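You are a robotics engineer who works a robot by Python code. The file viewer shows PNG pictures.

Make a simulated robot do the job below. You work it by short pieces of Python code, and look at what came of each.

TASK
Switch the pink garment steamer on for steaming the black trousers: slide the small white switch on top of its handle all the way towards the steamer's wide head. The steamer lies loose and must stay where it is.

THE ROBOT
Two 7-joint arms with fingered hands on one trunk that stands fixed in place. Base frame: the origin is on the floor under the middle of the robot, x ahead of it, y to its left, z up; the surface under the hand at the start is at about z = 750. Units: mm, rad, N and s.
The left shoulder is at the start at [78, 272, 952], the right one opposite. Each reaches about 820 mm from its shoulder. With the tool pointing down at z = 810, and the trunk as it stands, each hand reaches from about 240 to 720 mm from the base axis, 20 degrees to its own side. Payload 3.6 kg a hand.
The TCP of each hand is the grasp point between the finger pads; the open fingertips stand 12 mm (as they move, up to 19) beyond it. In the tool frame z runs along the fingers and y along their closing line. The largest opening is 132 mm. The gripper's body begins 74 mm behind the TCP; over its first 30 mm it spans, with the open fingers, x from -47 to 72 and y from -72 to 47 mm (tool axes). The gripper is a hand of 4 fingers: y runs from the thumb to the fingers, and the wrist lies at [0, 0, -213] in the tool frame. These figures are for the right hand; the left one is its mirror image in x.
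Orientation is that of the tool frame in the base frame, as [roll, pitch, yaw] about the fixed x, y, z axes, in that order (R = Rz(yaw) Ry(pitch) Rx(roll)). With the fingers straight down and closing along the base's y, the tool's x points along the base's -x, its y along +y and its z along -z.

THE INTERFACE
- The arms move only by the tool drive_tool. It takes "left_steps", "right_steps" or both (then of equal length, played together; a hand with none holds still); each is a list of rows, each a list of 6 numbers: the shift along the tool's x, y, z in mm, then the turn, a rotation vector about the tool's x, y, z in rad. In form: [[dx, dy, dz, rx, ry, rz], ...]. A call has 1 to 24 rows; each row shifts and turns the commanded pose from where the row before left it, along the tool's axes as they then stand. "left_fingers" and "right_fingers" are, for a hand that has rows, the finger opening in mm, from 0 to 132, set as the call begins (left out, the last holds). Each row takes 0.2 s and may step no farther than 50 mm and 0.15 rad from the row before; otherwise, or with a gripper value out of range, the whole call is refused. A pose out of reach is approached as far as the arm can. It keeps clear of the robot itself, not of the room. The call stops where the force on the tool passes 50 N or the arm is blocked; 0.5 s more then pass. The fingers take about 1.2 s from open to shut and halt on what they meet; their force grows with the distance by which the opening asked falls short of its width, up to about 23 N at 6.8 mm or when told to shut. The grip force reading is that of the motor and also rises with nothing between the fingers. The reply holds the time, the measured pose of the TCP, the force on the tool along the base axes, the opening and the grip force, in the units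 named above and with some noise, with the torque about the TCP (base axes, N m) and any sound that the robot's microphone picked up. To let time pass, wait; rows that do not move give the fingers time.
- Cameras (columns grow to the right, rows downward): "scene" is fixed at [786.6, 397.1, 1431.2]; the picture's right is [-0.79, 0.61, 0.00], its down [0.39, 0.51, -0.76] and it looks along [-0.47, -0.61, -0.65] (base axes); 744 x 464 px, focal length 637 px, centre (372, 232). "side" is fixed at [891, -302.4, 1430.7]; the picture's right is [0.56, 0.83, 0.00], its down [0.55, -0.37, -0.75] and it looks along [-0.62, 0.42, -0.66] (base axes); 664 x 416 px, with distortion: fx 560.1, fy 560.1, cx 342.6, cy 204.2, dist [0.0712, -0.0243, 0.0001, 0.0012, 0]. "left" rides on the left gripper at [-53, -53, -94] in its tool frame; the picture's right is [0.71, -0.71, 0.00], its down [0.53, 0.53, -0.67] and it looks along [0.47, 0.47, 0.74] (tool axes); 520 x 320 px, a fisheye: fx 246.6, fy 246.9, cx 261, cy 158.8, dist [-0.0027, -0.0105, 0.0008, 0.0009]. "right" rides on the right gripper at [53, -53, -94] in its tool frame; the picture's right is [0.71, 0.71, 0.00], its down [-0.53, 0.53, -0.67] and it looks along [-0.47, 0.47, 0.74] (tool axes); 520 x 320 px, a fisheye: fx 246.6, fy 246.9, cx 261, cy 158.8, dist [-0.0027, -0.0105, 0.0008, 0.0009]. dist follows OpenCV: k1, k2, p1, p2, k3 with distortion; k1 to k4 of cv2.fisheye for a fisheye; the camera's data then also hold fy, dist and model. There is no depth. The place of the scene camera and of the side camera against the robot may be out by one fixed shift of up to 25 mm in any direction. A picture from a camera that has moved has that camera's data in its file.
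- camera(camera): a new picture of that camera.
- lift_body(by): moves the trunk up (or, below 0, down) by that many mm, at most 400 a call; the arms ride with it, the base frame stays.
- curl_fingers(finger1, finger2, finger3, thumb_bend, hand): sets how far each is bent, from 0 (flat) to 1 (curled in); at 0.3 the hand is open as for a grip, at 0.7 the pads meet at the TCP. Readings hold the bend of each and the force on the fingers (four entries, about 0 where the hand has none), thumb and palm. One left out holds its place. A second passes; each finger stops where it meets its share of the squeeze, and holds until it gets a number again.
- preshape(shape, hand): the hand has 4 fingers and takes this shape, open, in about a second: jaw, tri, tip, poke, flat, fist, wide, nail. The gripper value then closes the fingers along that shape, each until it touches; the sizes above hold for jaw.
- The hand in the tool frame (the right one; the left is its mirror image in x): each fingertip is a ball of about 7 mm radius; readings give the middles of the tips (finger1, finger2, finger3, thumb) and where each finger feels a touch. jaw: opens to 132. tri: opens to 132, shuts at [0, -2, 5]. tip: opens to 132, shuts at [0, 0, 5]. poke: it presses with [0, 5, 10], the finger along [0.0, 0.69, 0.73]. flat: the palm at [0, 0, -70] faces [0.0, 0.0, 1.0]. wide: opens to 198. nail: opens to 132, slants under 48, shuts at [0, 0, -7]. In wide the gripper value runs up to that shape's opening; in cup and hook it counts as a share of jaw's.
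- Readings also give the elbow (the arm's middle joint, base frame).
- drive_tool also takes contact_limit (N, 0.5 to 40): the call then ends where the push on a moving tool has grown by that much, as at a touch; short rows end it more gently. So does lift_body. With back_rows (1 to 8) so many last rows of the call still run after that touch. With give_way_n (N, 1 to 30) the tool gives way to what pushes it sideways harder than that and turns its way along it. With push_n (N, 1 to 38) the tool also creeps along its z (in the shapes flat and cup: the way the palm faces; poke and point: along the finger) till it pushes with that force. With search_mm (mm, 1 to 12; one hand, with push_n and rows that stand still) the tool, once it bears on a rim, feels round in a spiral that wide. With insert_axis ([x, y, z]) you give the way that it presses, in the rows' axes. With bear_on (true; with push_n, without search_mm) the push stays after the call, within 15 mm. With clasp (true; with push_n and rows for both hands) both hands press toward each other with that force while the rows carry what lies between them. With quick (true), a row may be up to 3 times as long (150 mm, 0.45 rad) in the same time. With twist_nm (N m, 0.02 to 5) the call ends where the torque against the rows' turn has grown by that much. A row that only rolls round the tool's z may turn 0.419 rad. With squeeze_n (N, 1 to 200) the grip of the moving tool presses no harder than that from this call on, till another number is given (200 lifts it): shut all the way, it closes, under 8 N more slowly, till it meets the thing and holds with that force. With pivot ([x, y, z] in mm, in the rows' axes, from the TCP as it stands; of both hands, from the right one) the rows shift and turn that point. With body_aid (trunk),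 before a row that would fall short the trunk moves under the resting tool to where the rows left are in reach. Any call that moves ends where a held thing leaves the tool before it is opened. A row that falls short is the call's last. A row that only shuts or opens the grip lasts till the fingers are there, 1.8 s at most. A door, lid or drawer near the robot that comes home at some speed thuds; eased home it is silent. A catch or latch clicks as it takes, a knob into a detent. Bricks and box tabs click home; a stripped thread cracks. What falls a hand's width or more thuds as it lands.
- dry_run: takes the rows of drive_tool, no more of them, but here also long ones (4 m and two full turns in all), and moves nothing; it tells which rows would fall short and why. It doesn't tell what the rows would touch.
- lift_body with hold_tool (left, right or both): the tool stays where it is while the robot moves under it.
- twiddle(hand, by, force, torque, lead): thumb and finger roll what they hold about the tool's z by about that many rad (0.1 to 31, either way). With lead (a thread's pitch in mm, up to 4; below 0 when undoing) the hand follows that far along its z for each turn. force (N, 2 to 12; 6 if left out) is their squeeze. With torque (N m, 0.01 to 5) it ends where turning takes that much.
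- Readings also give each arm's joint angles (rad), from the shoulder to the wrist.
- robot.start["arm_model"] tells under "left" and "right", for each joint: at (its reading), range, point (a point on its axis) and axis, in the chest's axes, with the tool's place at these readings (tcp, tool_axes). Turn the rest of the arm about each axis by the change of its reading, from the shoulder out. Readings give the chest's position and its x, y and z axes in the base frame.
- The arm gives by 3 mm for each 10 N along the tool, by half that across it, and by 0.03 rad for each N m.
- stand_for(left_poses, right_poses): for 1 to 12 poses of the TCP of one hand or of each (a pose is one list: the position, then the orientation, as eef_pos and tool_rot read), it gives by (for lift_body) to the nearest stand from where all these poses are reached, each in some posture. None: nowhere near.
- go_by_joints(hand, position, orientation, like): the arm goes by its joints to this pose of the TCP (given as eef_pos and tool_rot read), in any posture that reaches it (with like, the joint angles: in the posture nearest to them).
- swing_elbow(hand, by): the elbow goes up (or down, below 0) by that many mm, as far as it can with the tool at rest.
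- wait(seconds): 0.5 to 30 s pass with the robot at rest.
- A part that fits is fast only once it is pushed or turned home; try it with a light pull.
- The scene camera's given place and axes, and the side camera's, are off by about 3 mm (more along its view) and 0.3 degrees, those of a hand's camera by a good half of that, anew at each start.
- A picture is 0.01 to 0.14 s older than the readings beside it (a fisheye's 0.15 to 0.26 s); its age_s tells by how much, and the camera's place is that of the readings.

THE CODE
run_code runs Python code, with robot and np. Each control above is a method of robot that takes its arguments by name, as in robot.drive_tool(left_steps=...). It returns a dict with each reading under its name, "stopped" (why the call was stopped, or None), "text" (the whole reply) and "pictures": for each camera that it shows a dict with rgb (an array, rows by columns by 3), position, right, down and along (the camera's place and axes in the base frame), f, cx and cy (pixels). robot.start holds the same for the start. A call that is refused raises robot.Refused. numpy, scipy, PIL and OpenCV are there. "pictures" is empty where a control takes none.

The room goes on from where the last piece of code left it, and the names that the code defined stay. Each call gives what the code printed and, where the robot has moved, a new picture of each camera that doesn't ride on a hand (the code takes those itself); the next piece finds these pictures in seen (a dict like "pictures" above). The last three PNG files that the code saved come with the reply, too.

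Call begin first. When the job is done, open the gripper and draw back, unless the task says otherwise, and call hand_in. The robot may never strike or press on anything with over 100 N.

Request:
begin()

```text
The code runs in /workdir/runs/start0.
time_s: 0.0
left_eef_pos: [484.1, 203.3, 1086.6]
left_tool_rot: [-3.141, -0.003, -3.14]
left_contact_force: [0.4, -0.3, 1.0]
left_torque: [0.0, 0.0, -0.02]
left_opening: 132.0
left_grasp_force: 0.1
left_shape: jaw
left_bend: [0.3, 0.3, 0.3, 0.3]
left_finger forces: [0.1, 0.0, 0.0, 0.0, 0.0, 0.0]
left_fingertips: [[-72.9, 0.0, 4.4], [-0.4, 72.3, 5.0], [72.5, -0.5, 5.1], [0.2, -72.9, 5.0]]
left_joint angles: [2.461, 0.949, -1.543, 1.129, -0.944, 2.011, -0.771]
left_elbow: [290.1, 368.6, 1165.1]
right_eef_pos: [511.1, -213.3, 1093.1]
right_tool_rot: [-3.141, -0.001, 3.141]
right_contact_force: [0.3, -0.5, 0.9]
right_torque: [-0.01, 0.0, 0.02]
right_opening: 132.1
right_grasp_force: 0.1
right_shape: jaw
right_bend: [0.3, 0.3, 0.3, 0.3]
right_finger forces: [0.1, 0.0, 0.1, 0.1, 0.1, 0.0]
right_fingertips: [[72.1, -0.8, 5.3], [0.5, 72.5, 3.9], [-71.6, -0.7, 5.2], [-0.5, -72.7, 5.0]]
right_joint angles: [2.496, 0.866, -1.689, 0.925, 2.22, -2.011, -0.939]
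right_elbow: [294.5, -341.1, 1169.0]
trunk travel left (down, up): [-200.0, 476.0]
chest position: [40.8, -0.9, 922.6]
chest axes: [[0.982, -0.0002, -0.189], [0.0002, 1.0, 0.0], [0.189, 0.0, 0.982]]
at 0 s; pictures: scene, side
```

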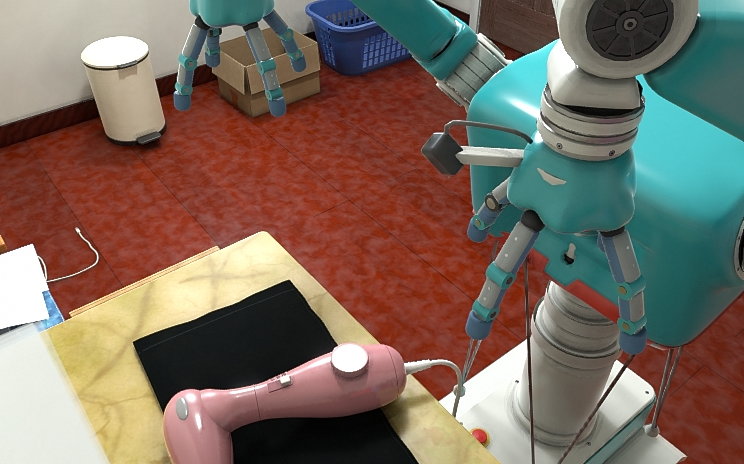

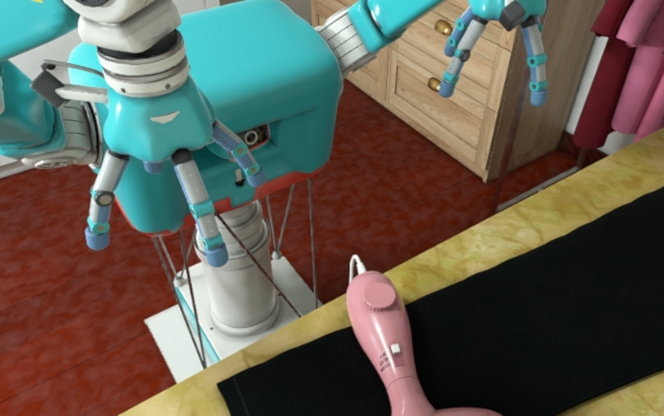

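```python
from PIL import Image
import numpy as np, cv2, json
print(robot.start.keys())
P={}
for c in ['scene','side','left','right']:
    r=robot.camera(camera=c)
    P[c]=r['pictures'][c]
    print(c,{k:v for k,v in P[c].items() if k!='rgb'})
def crop(p,box,s,name):
    im=Image.fromarray(p['rgb']).crop(box); im=im.resize((im.width*s,im.height*s),Image.LANCZOS); im.save(name)
crop(P['scene'],(150,320,470,464),4,'a.png')
crop(P['side'],(320,246,520,416),5,'b.png')
im=np.concatenate([P['left']['rgb'],P['right']['rgb']],0)
Image.fromarray(im).resize((1040,1280),Image.LANCZOS).save('c.png')
print(robot.start['arm_model'])
```

```text
dict_keys(['stopped', 'text', 'time_s', 'left_eef_pos', 'left_tool_rot', 'left_contact_force', 'left_torque', 'left_opening', 'left_grasp_force', 'left_shape', 'left_bend', 'left_finger forces', 'left_fingertips', 'left_joint angles', 'left_elbow', 'right_eef_pos', 'right_tool_rot', 'right_contact_force', 'right_torque', 'right_opening', 'right_grasp_force', 'right_shape', 'right_bend', 'right_finger forces', 'right_fingertips', 'right_joint angles', 'right_elbow', 'trunk travel left (down, up)', 'chest position', 'chest axes', 'pictures', 'arm_model'])
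scene {'position': array([ 786.6,  397.1, 1431.2]), 'right': array([-0.7924,  0.6099,  0.    ]), 'down': array([ 0.3935,  0.5112, -0.7641]), 'along': array([-0.466 , -0.6055, -0.6451]), 'f': 637.4, 'cx': 372.0, 'cy': 232.0, 'age_s': 0.047}
side {'position': array([ 891. , -302.4, 1430.7]), 'right': array([0.5599, 0.8286, 0.    ]), 'down': array([ 0.5488, -0.3708, -0.7493]), 'along': array([-0.6208,  0.4195, -0.6623]), 'f': 560.1, 'cx': 342.6, 'cy': 204.2, 'fy': 560.1, 'dist': array([ 0.0712, -0.0243,  0.0001,  0.0012,  0.    ]), 'model': 'radial', 'age_s': 0.023}
left {'position': array([ 536.4,  151.4, 1181.1]), 'right': array([-0.7066, -0.7076,  0.0009]), 'down': array([-0.5252,  0.5253,  0.6695]), 'along': array([-0.4742,  0.4727, -0.7427]), 'f': 246.6, 'cx': 261.0, 'cy': 158.8, 'fy': 246.9, 'dist': array([-0.0027, -0.0105,  0.0008,  0.0009]), 'model': 'fisheye', 'age_s': 0.249}
right {'position': array([ 458.3, -265.3, 1187.2]), 'right': array([-7.065e-01,  7.078e-01,  3.000e-04]), 'down': array([0.5268, 0.5256, 0.6681]), 'along': array([ 0.4726,  0.4721, -0.7442]), 'f': 246.6, 'cx': 261.0, 'cy': 158.8, 'fy': 246.9, 'dist': array([-0.0027, -0.0105,  0.0008,  0.0009]), 'model': 'fisheye', 'age_s': 0.216}
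{'left': {'at': [2.46039, 0.94946, -1.54287, 1.1287, -0.9444, 2.01114, -0.77126], 'range': [[-1.15192, 2.96706], [-0.40143, 2.56563], [-2.56563, 2.56563], [0.03491, 2.51327], [-2.86234, 2.86234], [-2.00713, 2.00713], [-3.00197, 3.00197]], 'point': [[18.7, 214.6, 1.3], [31.3, 272.0, 35.5], [78.2, 309.0, 107.6], [198.0, 368.9, 282.5], [256.4, 330.8, 349.5], [361.8, 203.8, 454.9], [372.2, 203.8, 400.9]], 'axis': [[0.0003, -0.9553, -0.2955], [-0.7775, -0.1861, 0.6007], [-0.5007, -0.3949, -0.7703], [0.7878, 0.1609, -0.5945], [-0.5385, 0.6486, -0.5379], [0.7041, 0.697, 0.1356], [-0.1892, 0.0001, 0.9819]], 'slides': [False, False, False, False, False, False, False], 'tcp': [402.1, 203.7, 245.8], 'tool_axes': [[-0.9819, 0.0, -0.1892], [0.0, 1.0, -0.0001], [0.1892, -0.0001, -0.9819]]}, 'right': {'at': [2.49669, 0.86621, -1.68948, 0.92468, 2.21936, -2.01132, -0.93934], 'range': [[-1.15192, 2.96706], [-0.40143, 2.56563], [-2.56563, 2.56563], [0.03491, 2.51327], [-2.86234, 2.86234], [-2.00713, 2.00713], [-3.00197, 3.00197]], 'point': [[18.7, -214.6, 1.3], [30.8, -271.9, 35.9], [78.2, -301.2, 111.1], [200.9, -343.3, 289.2], [264.0, -317.2, 357.6], [388.6, -212.6, 466.7], [399.0, -212.6, 412.7]], 'axis': [[-0.0003, -0.9553, 0.2955], [0.7997, -0.1777, -0.5735], [0.5065, -0.3132, 0.8034], [-0.756, 0.2869, 0.5884], [0.6361, 0.5342, 0.5567], [0.5799, -0.807, 0.1118], [0.1892, -0.0001, -0.9819]], 'slides': [False, False, False, False, False, False, False], 'tcp': [428.9, -212.6, 257.6], 'tool_axes': [[-0.9819, -0.0003, -0.1892], [-0.0003, 1.0, -0.0001], [0.1892, -0.0001, -0.9819]]}}
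at 0 s; pictures: a.png, b.png, c.png
```

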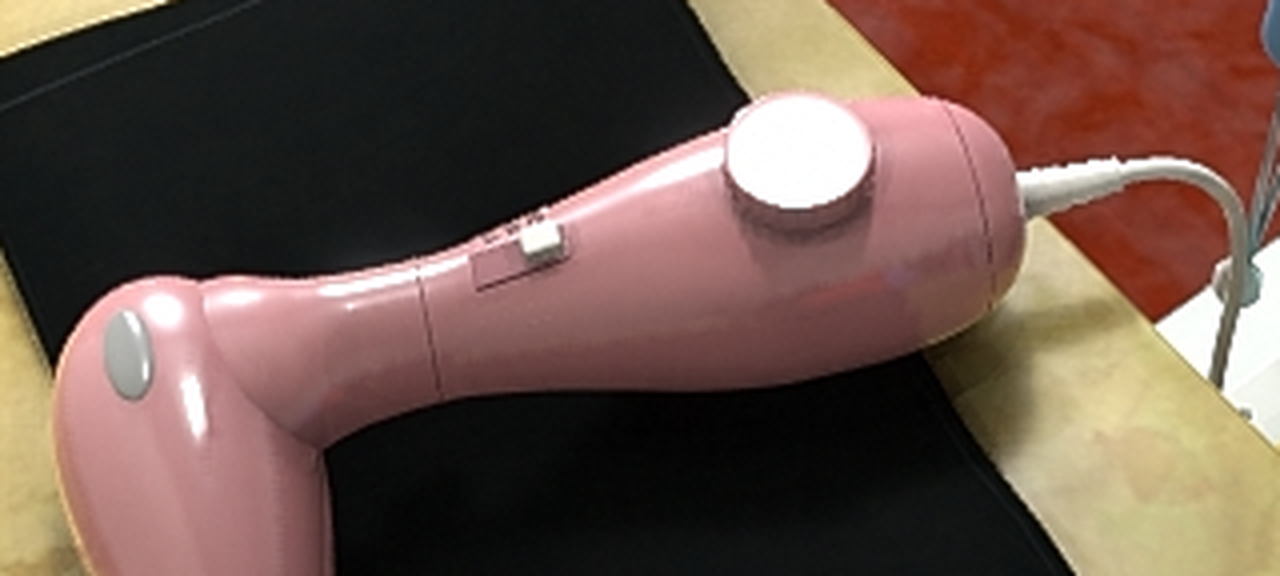

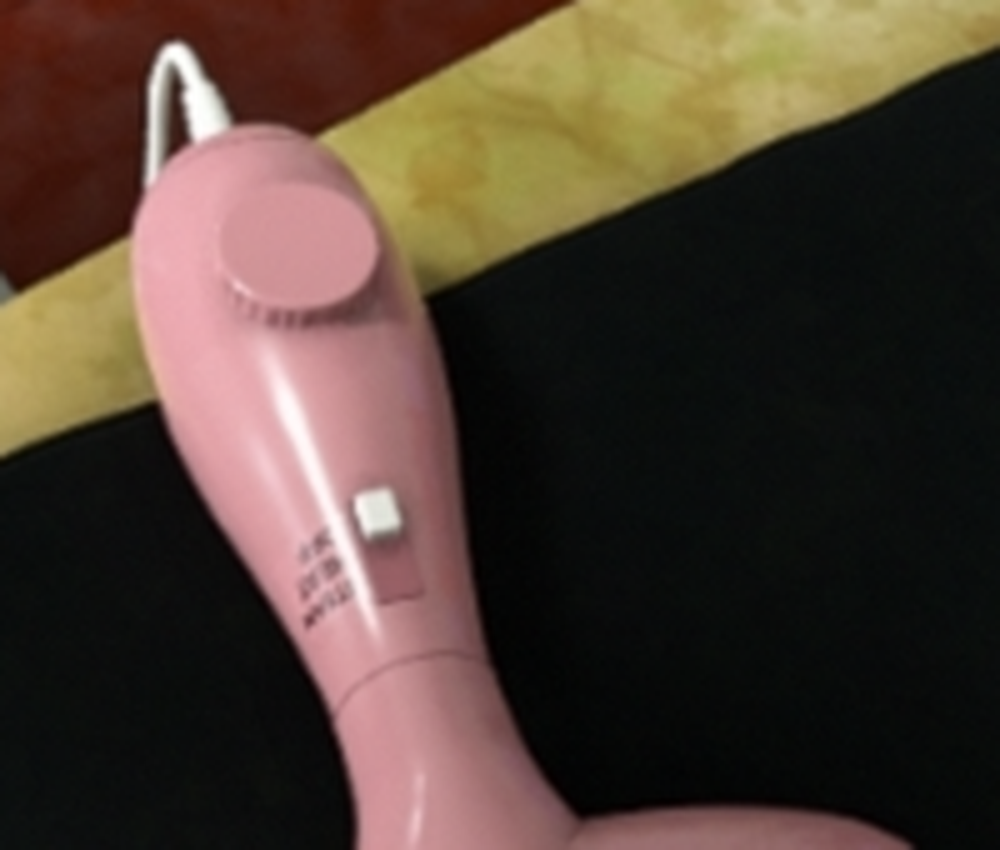

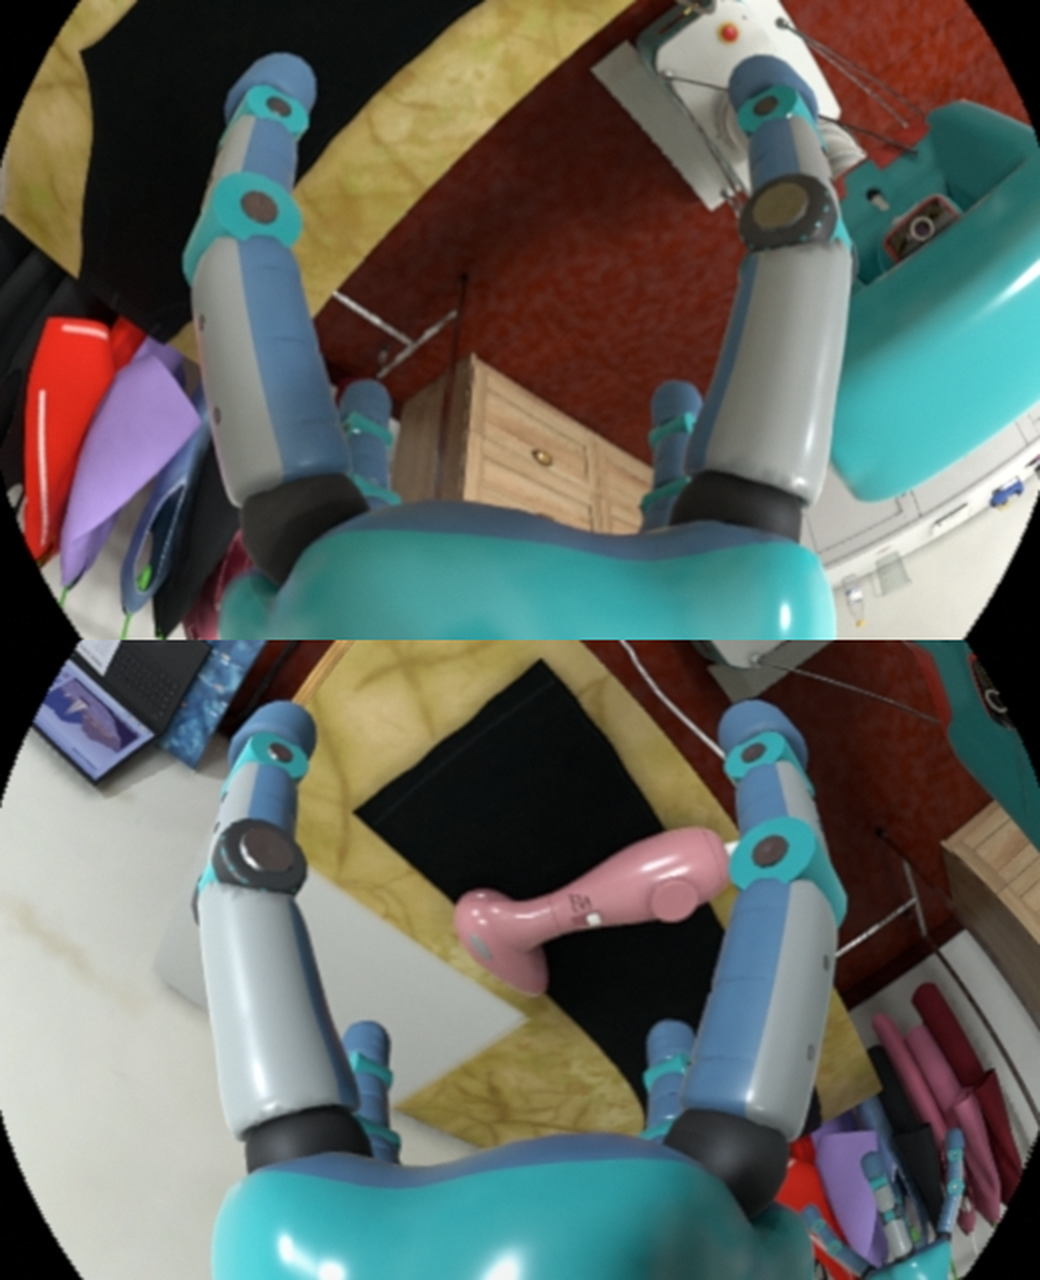

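```python
from scipy.spatial.transform import Rotation as Rot
def Kof(p): return np.array([[p['f'],0,p['cx']],[0,p.get('fy',p['f']),p['cy']],[0,0,1.]])
def ray(p,uv):
    uv=np.array(uv,float).reshape(1,1,2); K=Kof(p)
    m=p.get('model')
    if m=='fisheye': n=cv2.fisheye.undistortPoints(uv,K,np.array(p['dist'],float)).ravel()
    elif m=='radial': n=cv2.undistortPoints(uv,K,np.array(p['dist'],float)).ravel()
    else: n=np.array([(uv[0,0,0]-p['cx'])/p['f'],(uv[0,0,1]-p['cy'])/p['f']])
    d=n[0]*p['right']+n[1]*p['down']+p['along']
    return np.array(p['position'],float),d/np.linalg.norm(d)
def proj(p,X):
    X=np.atleast_2d(np.array(X,float))-p['position']
    c=np.stack([X@p['right'],X@p['down'],X@p['along']],1)
    m=p.get('model');K=Kof(p)
    if m=='fisheye':
        r=np.hypot(c[:,0],c[:,1]); th=np.arctan2(r,c[:,2]); k=p['dist']
        td=th*(1+k[0]*th**2+k[1]*th**4+k[2]*th**6+k[3]*th**8)
        return np.stack([K[0,0]*td*c[:,0]/r+K[0,2],K[1,1]*td*c[:,1]/r+K[1,2]],1)
    d=np.array(p['dist'],float) if m=='radial' else np.zeros(5)
    return cv2.projectPoints(c,np.zeros(3),np.zeros(3),K,d)[0].reshape(-1,2)
def tri(obs):
    A=np.zeros((3,3));b=np.zeros(3);rs=[]
    for p,uv in obs:
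        o,d=ray(p,uv);M=np.eye(3)-np.outer(d,d);A+=M;b+=M@o;rs.append((o,M))
    X=np.linalg.solve(A,b)
    return X,[round(float(np.linalg.norm(M@(X-o))),1) for o,M in rs]
def onz(p,uv,z):
    o,d=ray(p,uv);return o+d*(z-o[2])/d[2]
np.set_printoptions(precision=1,suppress=True)
sc,sd,rc=P['scene'],P['side'],P['right']
sw=[(sc,(150+541/4-.5,320+236/4-.5)),(sd,(320+378/5-.5,246+508/5-.5)),(rc,(594/2-.5,(919-640)/2-.5))]
print('sw',tri(sw),tri(sw[:2]))
cap=[(sc,(150+798/4-.5,320+151/4-.5)),(sd,(320+298/5-.5,246+245/5-.5)),(rc,(677/2-.5,(901-640)/2-.5))]
print('cap',tri(cap),tri(cap[:2]))
print('trouser corner',tri([(sc,(290,280)),(sd,(217,383)),(rc,(271,9))]),tri([(sc,(290,280)),(sd,(217,383))]))
print('trouser corner2',tri([(sc,(133,342)),(rc,(177,85))]))
print('grey',tri([(sc,(150+128/4,320+354/4)),(rc,(478/2,(943-640)/2))]))
crop(rc,(210,70,390,190),6,'a.png')
```

```text
sw (array([595.7, -23.7, 834.7]), [6.0, 4.7, 9.5]) (array([590.8, -20. , 832.7]), [1.0, 1.0])
cap (array([525.3,   4.7, 845.7]), [5.7, 4.4, 9.1]) (array([519.9,   7.6, 844. ]), [0.7, 0.7])
trouser corner (array([ 476. , -214.7,  771.6]), [6.3, 3.7, 7.8]) (array([ 468.9, -215. ,  765.4]), [0.8, 0.8])
trouser corner2 (array([ 702.2, -244.5,  765.8]), [3.1, 3.1])
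grey (array([704.8, -71.6, 815.7]), [6.5, 6.5])
at 0 s; pictures: a.png
```

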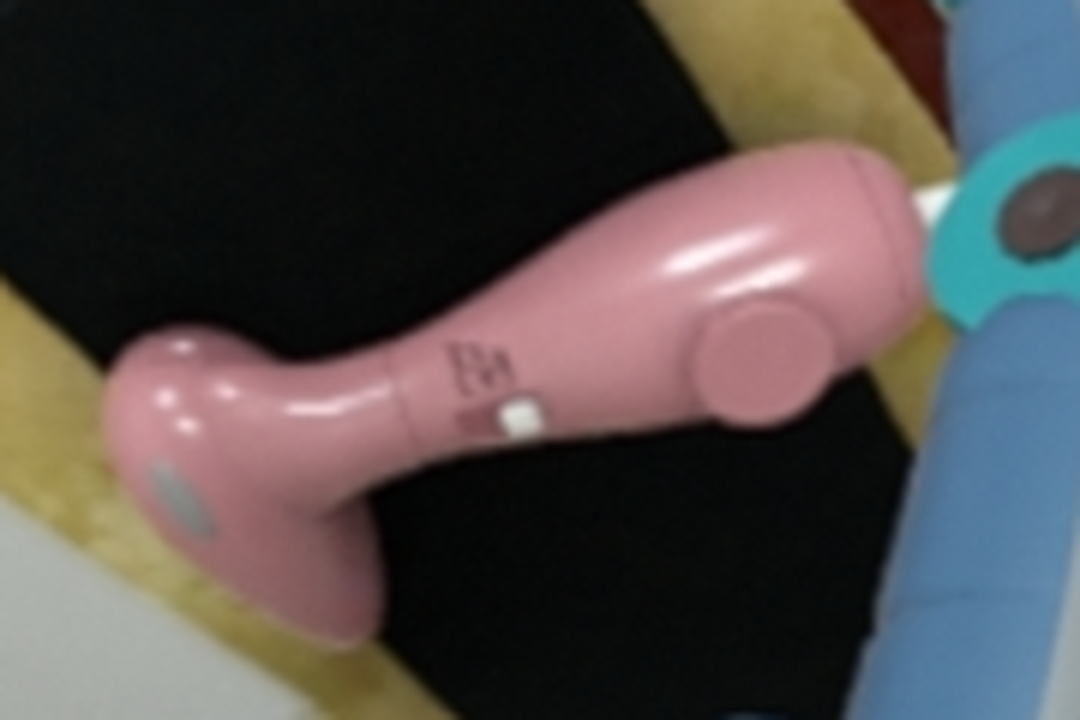

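```python
S={'r':robot.start}
def upd(r):
    S['r']=r; return r
def pose(h,r=None):
    r=r or S['r']
    return np.array(r[h+'_eef_pos'],float),Rot.from_euler('xyz',r[h+'_tool_rot']).as_matrix()
def rows_to(p0,R0,p1,R1,step=30,astep=0.12,n=None):
    rv=Rot.from_matrix(R0.T@R1).as_rotvec()
    if n is None: n=int(max(1,np.ceil(np.linalg.norm(p1-p0)/step),np.ceil(np.linalg.norm(rv)/astep)))
    rows=[];R=R0.copy();d=(p1-p0)/n
    for i in range(n):
        rows.append(list(map(float,R.T@d))+list(map(float,rv/n)))
        R=R@Rot.from_rotvec(rv/n).as_matrix()
    return rows
def brief(r,h):
    print(h,'t',r['time_s'],'pos',r[h+'_eef_pos'],'rot',r[h+'_tool_rot'],'F',r[h+'_contact_force'],'T',r[h+'_torque'],'open',r[h+'_opening'],'ff',r[h+'_finger forces'],'stopped',r['stopped'])
def move(h,p1,R1=None,step=30,astep=0.12,**kw):
    p0,R0=pose(h)
    if R1 is None:R1=R0
    rows=rows_to(p0,R0,np.array(p1,float),R1,step,astep)
    while rows:
        r=upd(robot.drive_tool(**{h+'_steps':rows[:24]},**kw)); rows=rows[24:]
        if r['stopped']: break
    brief(r,h);return r
def cam(c):
    r=robot.camera(camera=c); return r['pictures'][c]
def Rz(a): return Rot.from_euler('z',a,degrees=True).as_matrix()
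Rdown=np.diag([-1.,1,-1])
V=[]
for p in [(600,-60,980),(660,-10,930),(600,40,930),(590,-40,900)]:
    move('right',p,Rdown) if p[1]<20 else None
    if p[1]>=20: continue
    upd(robot.wait(seconds=0.6))
    V.append(cam('right'))
for i,v in enumerate(V):
    Image.fromarray(v['rgb']).resize((1560,960),Image.LANCZOS).save(f'v{i}.png')
```

```text
right t 2.9 pos [589.9, -77.3, 993.0] rot [-3.141, -0.001, 3.141] F [0.1, 0.3, -0.7] T [-0.01, -0.02, -0.02] open 132.1 ff [0.0, 0.1, 0.0, 0.0, 0.0, 0.0] stopped None
right t 4.0 pos [589.8, -74.1, 990.3] rot [-3.141, -0.001, 3.141] F [-0.5, -0.4, 0.1] T [0.01, -0.01, 0.0] open 132.1 ff [0.0, 0.0, 0.1, 0.0, 0.0, 0.0] stopped None
right t 5.8 pos [590.8, -40.4, 901.0] rot [3.138, 0.002, 3.141] F [0.1, 0.2, 0.4] T [0.0, 0.02, 0.01] open 132.1 ff [0.0, 0.0, 0.0, 0.0, 0.0, 0.1] stopped None
at 6 s; pictures: scene, side, v0.png, v1.png, v2.png
```

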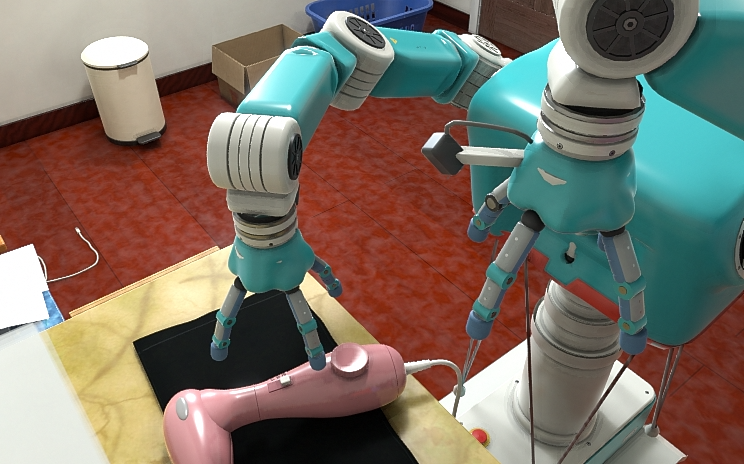

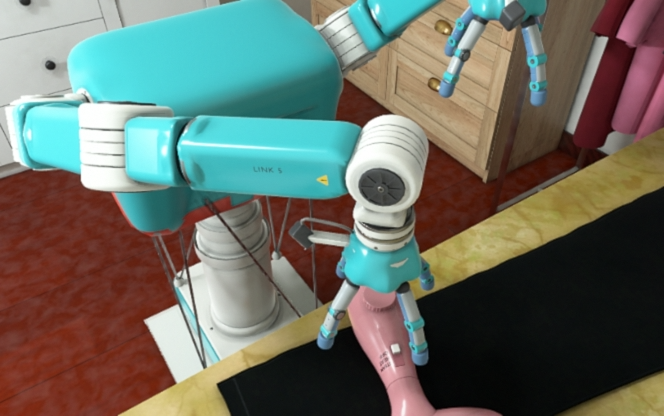

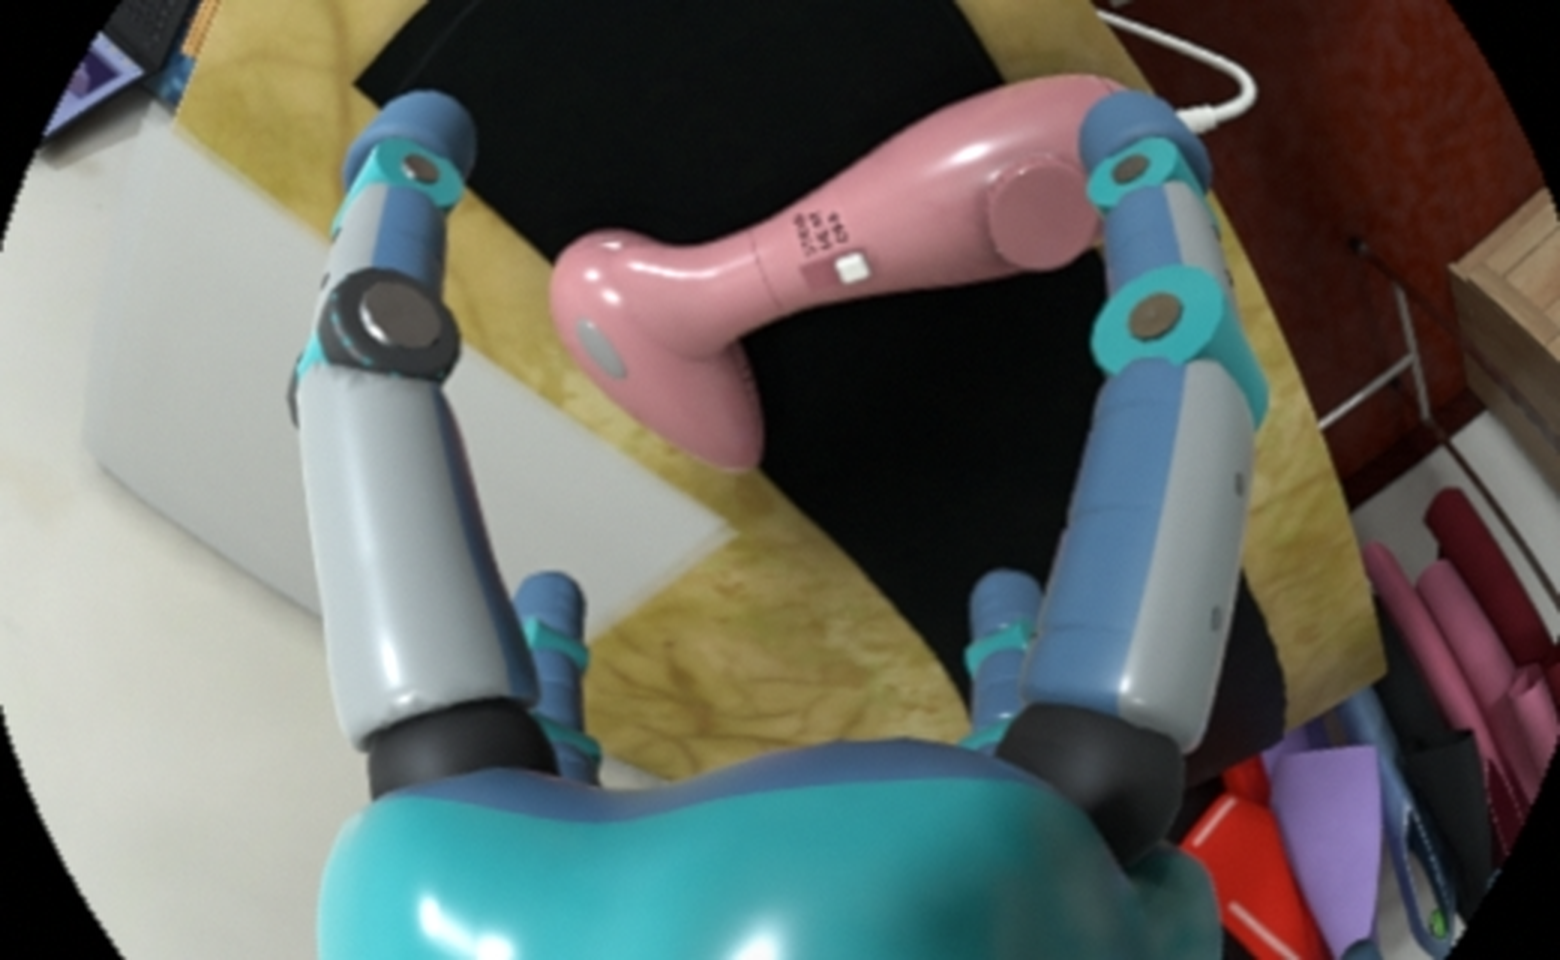

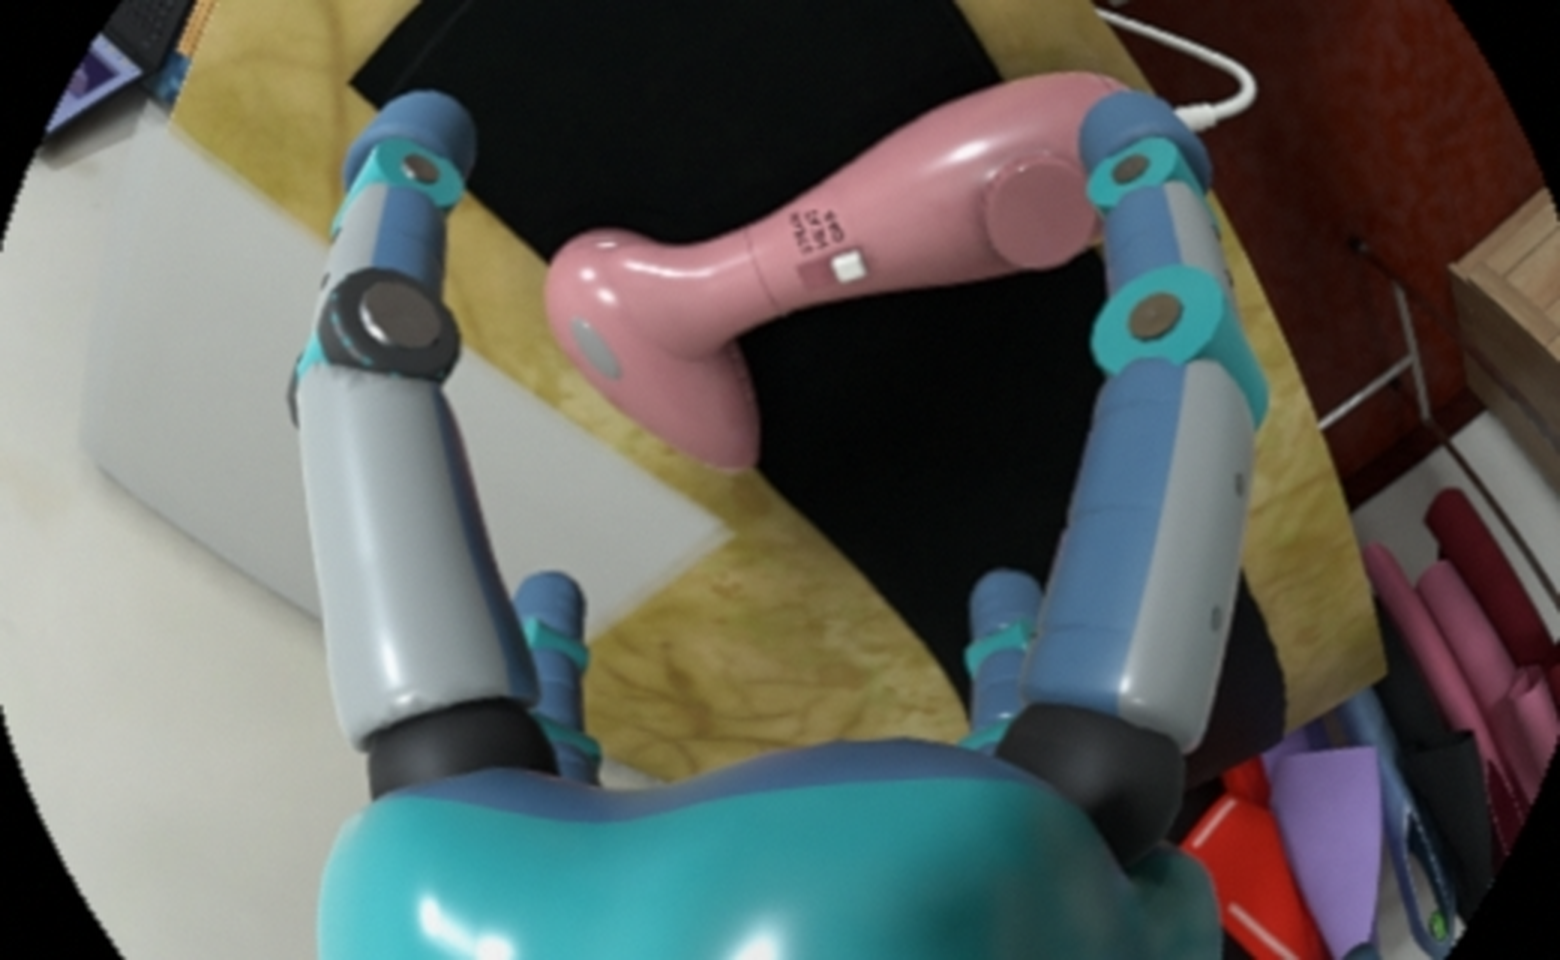

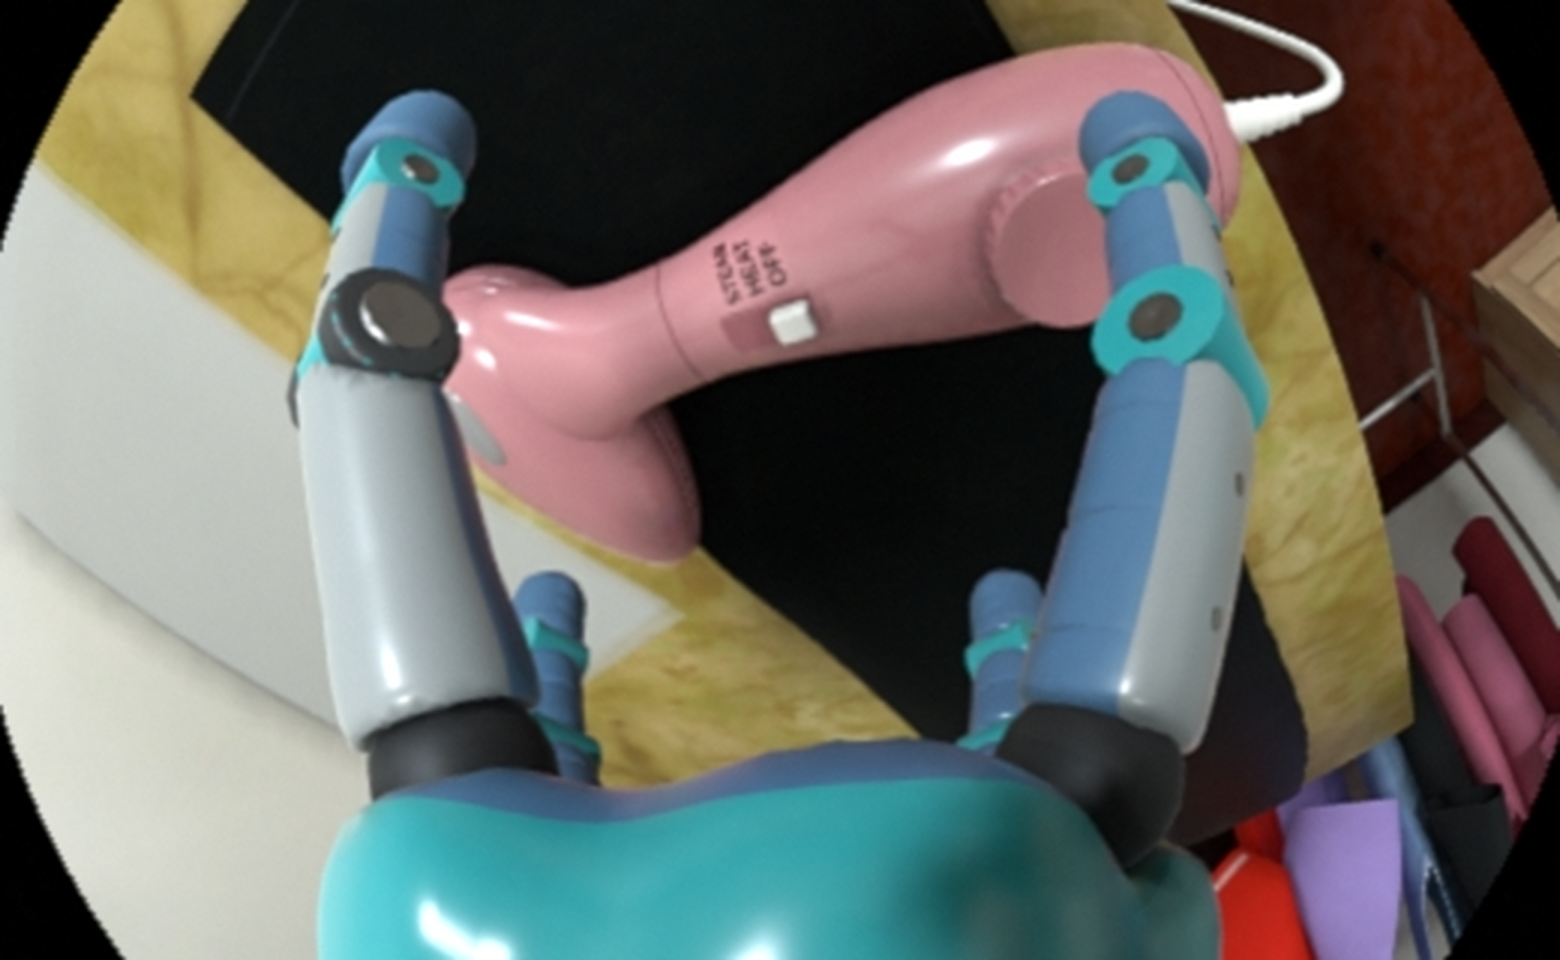

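```python
print(S['r']['text'])
for p in [(590,-130,900),(520,-40,920),(540,40,920)]:
    r=move('right',p,Rdown)
    upd(robot.wait(seconds=0.6))
    V.append(cam('right'))
for i,v in enumerate(V[3:]):
    Image.fromarray(v['rgb']).resize((1560,960),Image.LANCZOS).save(f'v{i}.png')
```

```text
time_s: 6.4
left_eef_pos: [483.9, 203.5, 1086.7]
left_tool_rot: [-3.141, -0.003, -3.14]
left_contact_force: [1.4, -0.7, 0.9]
left_mean force: [-0.18, 0.22, 0.07]
left_torque: [0.0, -0.02, -0.03]
left_opening: 132.0
left_grasp_force: 0.1
left_shape: jaw
left_bend: [0.3, 0.3, 0.3, 0.3]
left_finger forces: [0.2, 0.0, 0.0, 0.0, 0.0, 0.0]
left_fingertips: [[-72.9, 0.0, 4.4], [-0.4, 72.3, 5.0], [72.5, -0.5, 5.1], [0.2, -72.9, 5.0]]
left_joint angles: [2.456, 0.951, -1.543, 1.134, -0.944, 2.007, -0.77]
left_elbow: [288.7, 369.7, 1162.2]
right_eef_pos: [590.9, -40.4, 901.0]
right_tool_rot: [3.138, 0.002, 3.141]
right_contact_force: [-0.6, 0.3, -0.4]
right_mean force: [-0.15, -0.22, -0.22]
right_torque: [-0.02, 0.01, 0.06]
right_opening: 132.1
right_grasp_force: 0.1
right_shape: jaw
right_bend: [0.3, 0.3, 0.3, 0.3]
right_finger forces: [0.0, 0.0, 0.0, 0.0, 0.0, 0.0]
right_fingertips: [[72.1, -0.8, 5.3], [0.5, 72.5, 3.9], [-71.6, -0.7, 5.2], [-0.5, -72.7, 5.0]]
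right_joint angles: [2.197, 0.387, -1.667, 0.707, 2.136, -1.67, -0.822]
right_elbow: [362.4, -216.7, 1072.9]
trunk travel left (down, up): [-200.0, 476.0]
chest position: [41.1, -0.2, 924.2]
chest axes: [[0.9824, -0.0001, -0.187], [0.0001, 1.0, 0.0], [0.187, 0.0, 0.9824]]
right t 7.5 pos [588.0, -130.4, 899.3] rot [-3.141, 0.0, -3.139] F [0.0, -0.7, 0.2] T [0.01, 0.02, 0.0] open 132.1 ff [0.0, 0.1, 0.1, 0.0, 0.0, 0.1] stopped None
right t 9.3 pos [519.3, -39.7, 919.1] rot [-3.139, 0.0, -3.141] F [0.6, 0.1, -1.1] T [0.0, -0.01, -0.03] open 132.1 ff [0.0, 0.1, 0.1, 0.0, 0.0, 0.0] stopped None
right t 10.9 pos [541.2, 40.1, 919.2] rot [3.141, 0.002, 3.141] F [0.0, -1.0, -0.2] T [-0.01, 0.01, -0.02] open 132.1 ff [0.1, 0.0, 0.1, 0.0, 0.1, 0.0] stopped None
at 11 s; pictures: scene, side, v0.png, v1.png, v2.png
```

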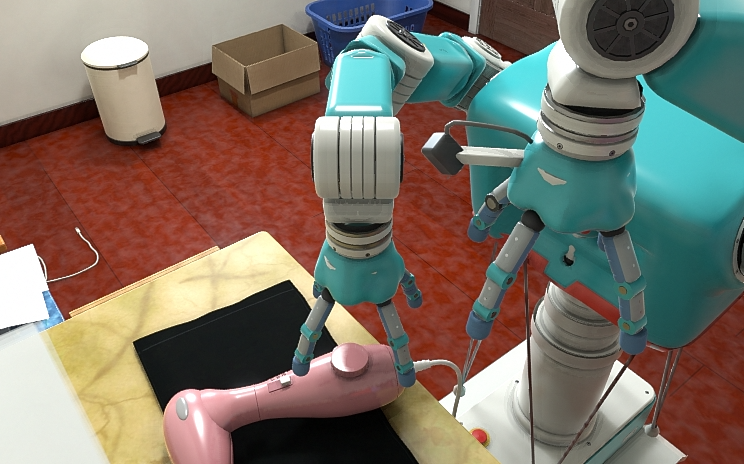

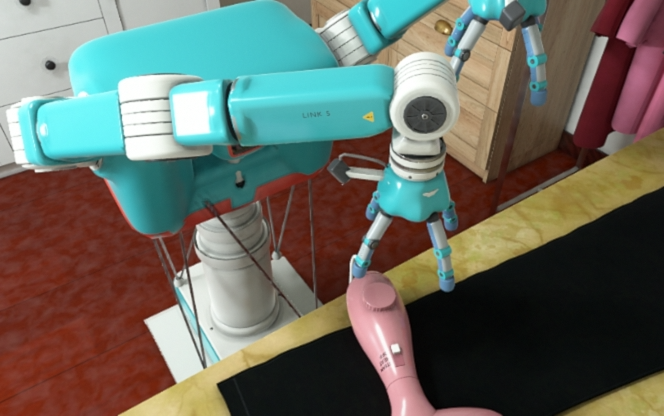

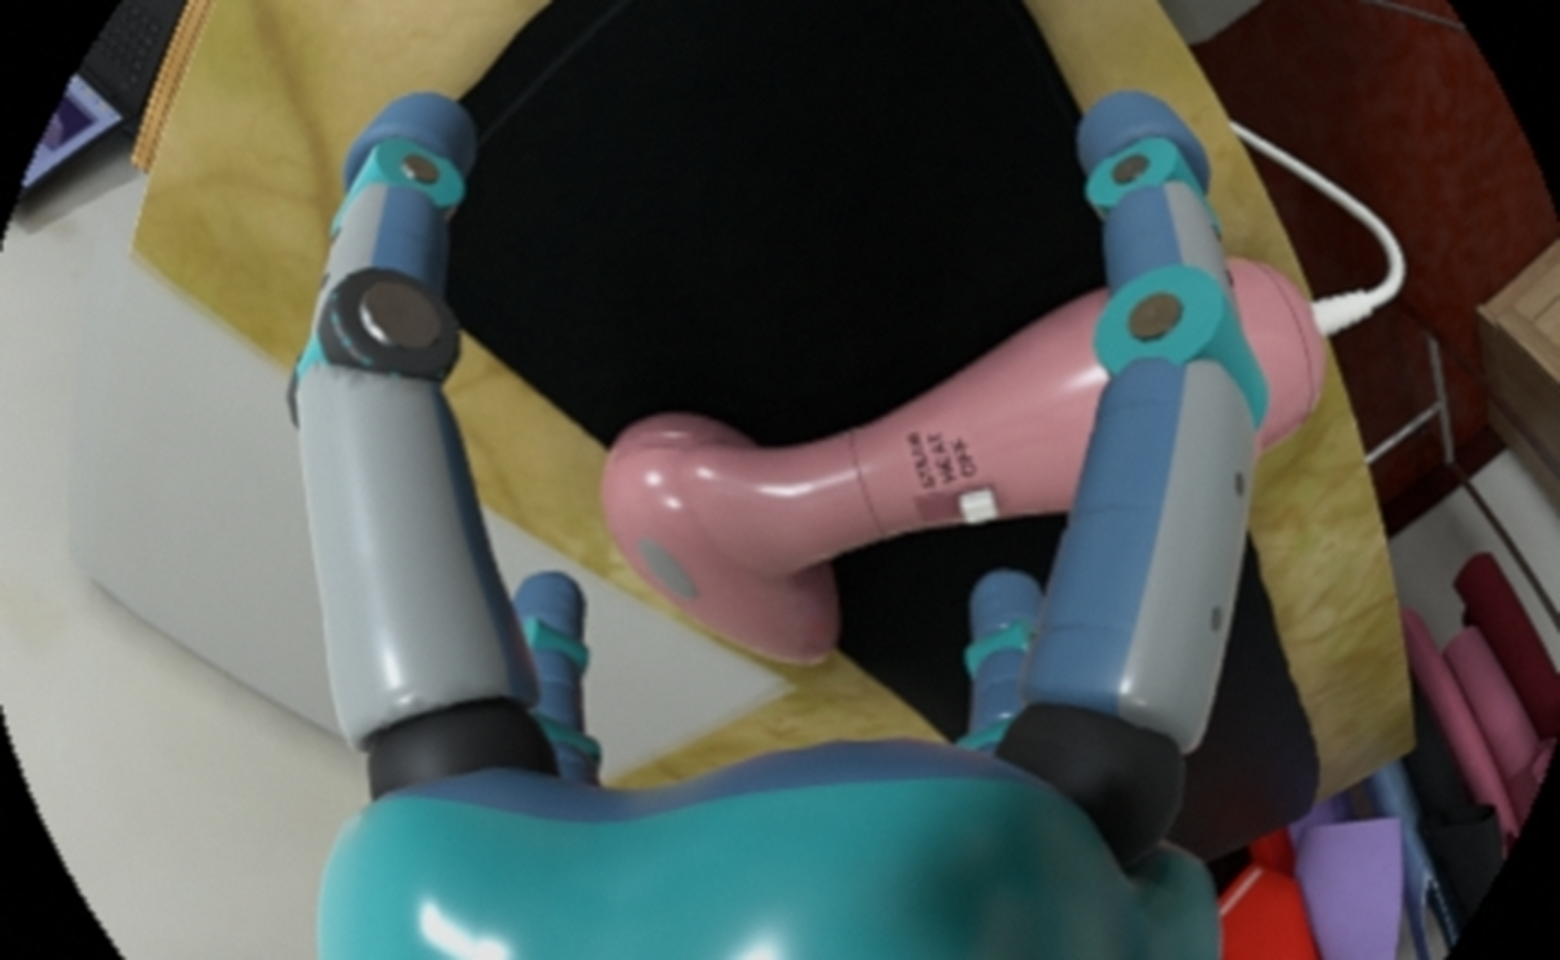

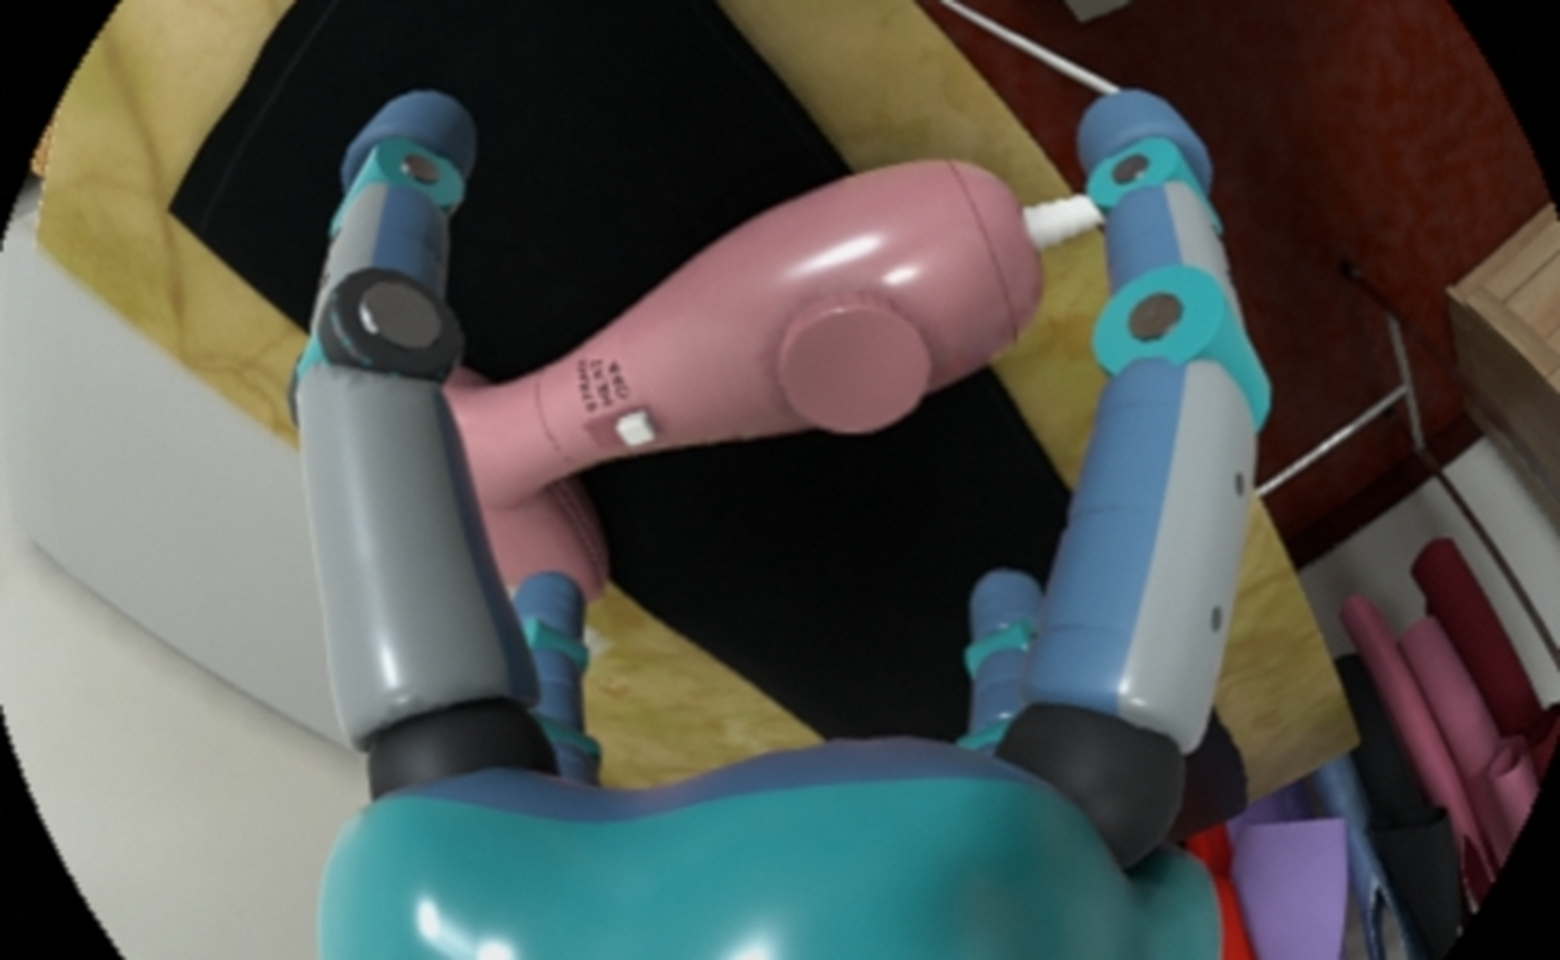

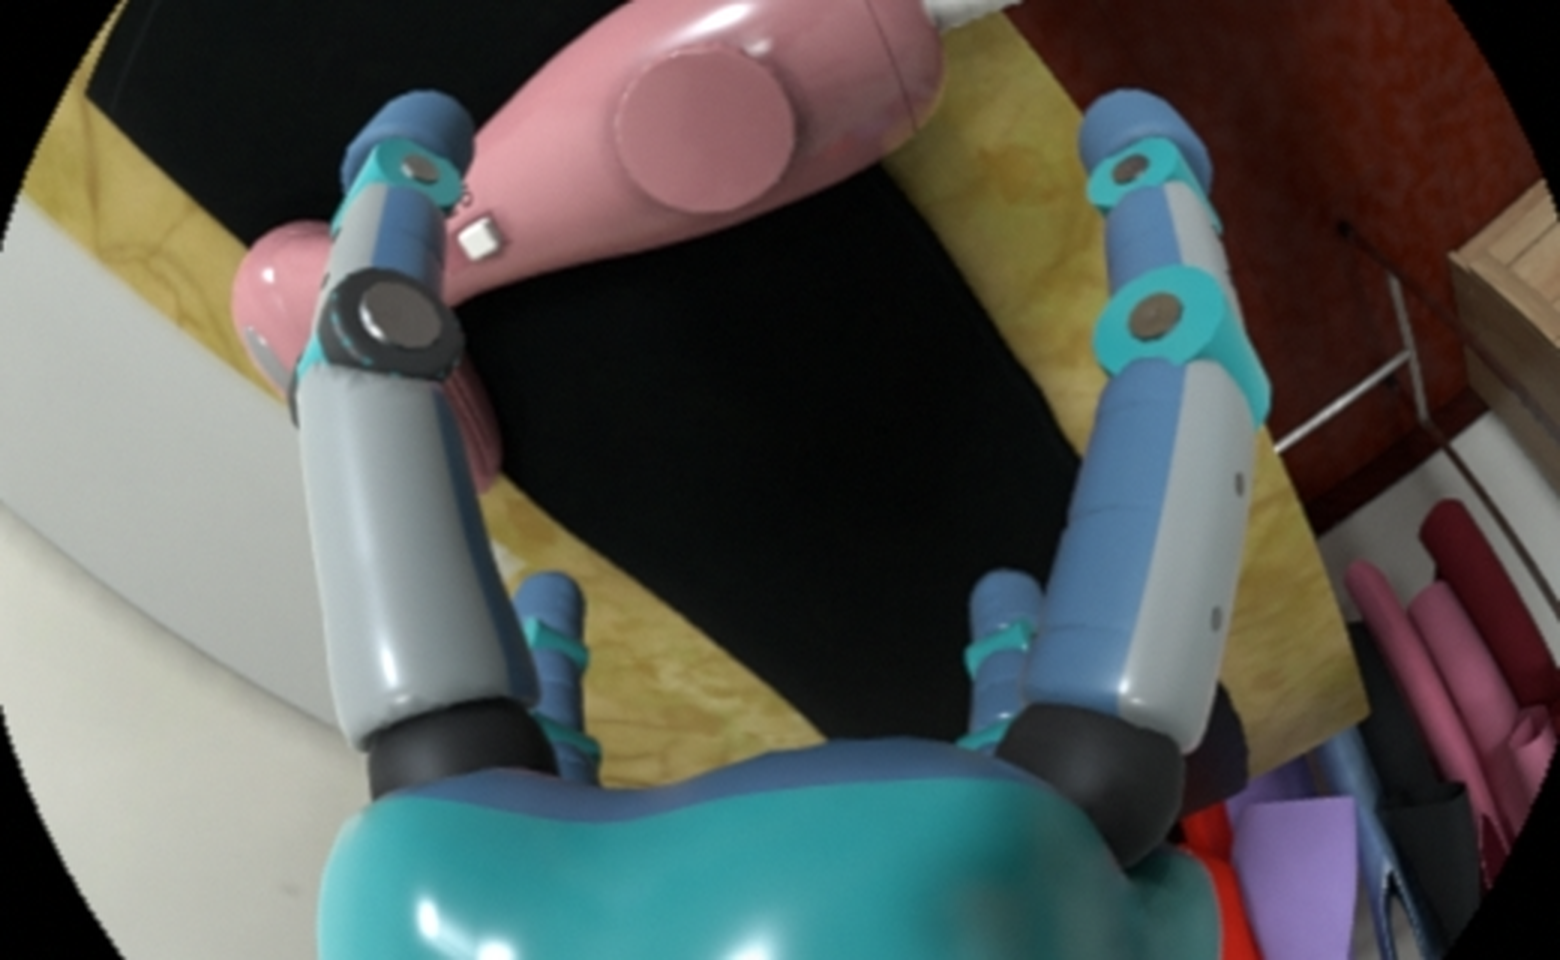

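```python
def T3(d): return tri([(V[i],(u/3-.5,v/3-.5)) for i,(u,v) in d.items()])
print('sw top',T3({0:(852,268),2:(791,324),3:(978,508),4:(633,430),5:(478,240)}))
print('cap',T3({0:(1043,216),4:(854,370),5:(704,132)}))
print('grey',T3({0:(601,348),3:(666,568),1:(596,349)}))
print('cord root',T3({2:(1232,122),3:(1318,318),4:(1032,228)}))
print('trouser corner',T3({0:(354,84),2:(191,96),4:(169,209),5:(86,93)}))
print('slot end a',T3({2:(722,317),3:(915,498),4:(584,424),0:(801,267)}))
print('slot end b',T3({2:(735,351),3:(922,522),4:(599,449),0:(809,290)}))
def zoom(p,X,half,s,marks=[]):
    u,v=proj(p,X)[0]; u0,v0=int(u)-half,int(v)-half
    im=Image.fromarray(p['rgb']).crop((u0,v0,u0+2*half,v0+2*half)).resize((2*half*s,2*half*s),Image.BICUBIC)
    a=np.array(im)
    for M in marks:
        q=proj(p,M)[0]; cv2.circle(a,(int((q[0]-u0+.5)*s),int((q[1]-v0+.5)*s)),3,(0,255,0),-1)
    return a,(u0,v0)
X=T3({0:(852,268),2:(791,324),3:(978,508),4:(633,430),5:(478,240)})[0]
ims=[]
for i in [2,3,4,5]:
    a,o=zoom(V[i],X,25,12,[X]);print(i,o);ims.append(a)
Image.fromarray(np.vstack([np.hstack(ims[:2]),np.hstack(ims[2:])])).save('a.png')
```

```text
sw top (array([607.5, -20.7, 821.2]), [1.1, 0.5, 0.5, 0.6, 0.5])
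cap (array([535.7,   7.1, 833.7]), [0.5, 0.5, 0.5])
grey (array([717.6, -65.4, 805.9]), [1.2, 1.1, 0.4])
cord root (array([469.3,  26.8, 793.4]), [1.2, 2.5, 1.9])
trouser corner (array([ 711.9, -243.6,  754.9]), [0.3, 0.7, 0.7, 0.3])
slot end a (array([623.6, -32.4, 812.8]), [1.1, 0.8, 0.6, 1.1])
slot end b (array([628.6, -22.3, 813.5]), [0.8, 0.7, 0.5, 0.8])
2 (238, 83)
3 (300, 143)
4 (186, 117)
5 (133, 54)
at 11 s; pictures: a.png
```

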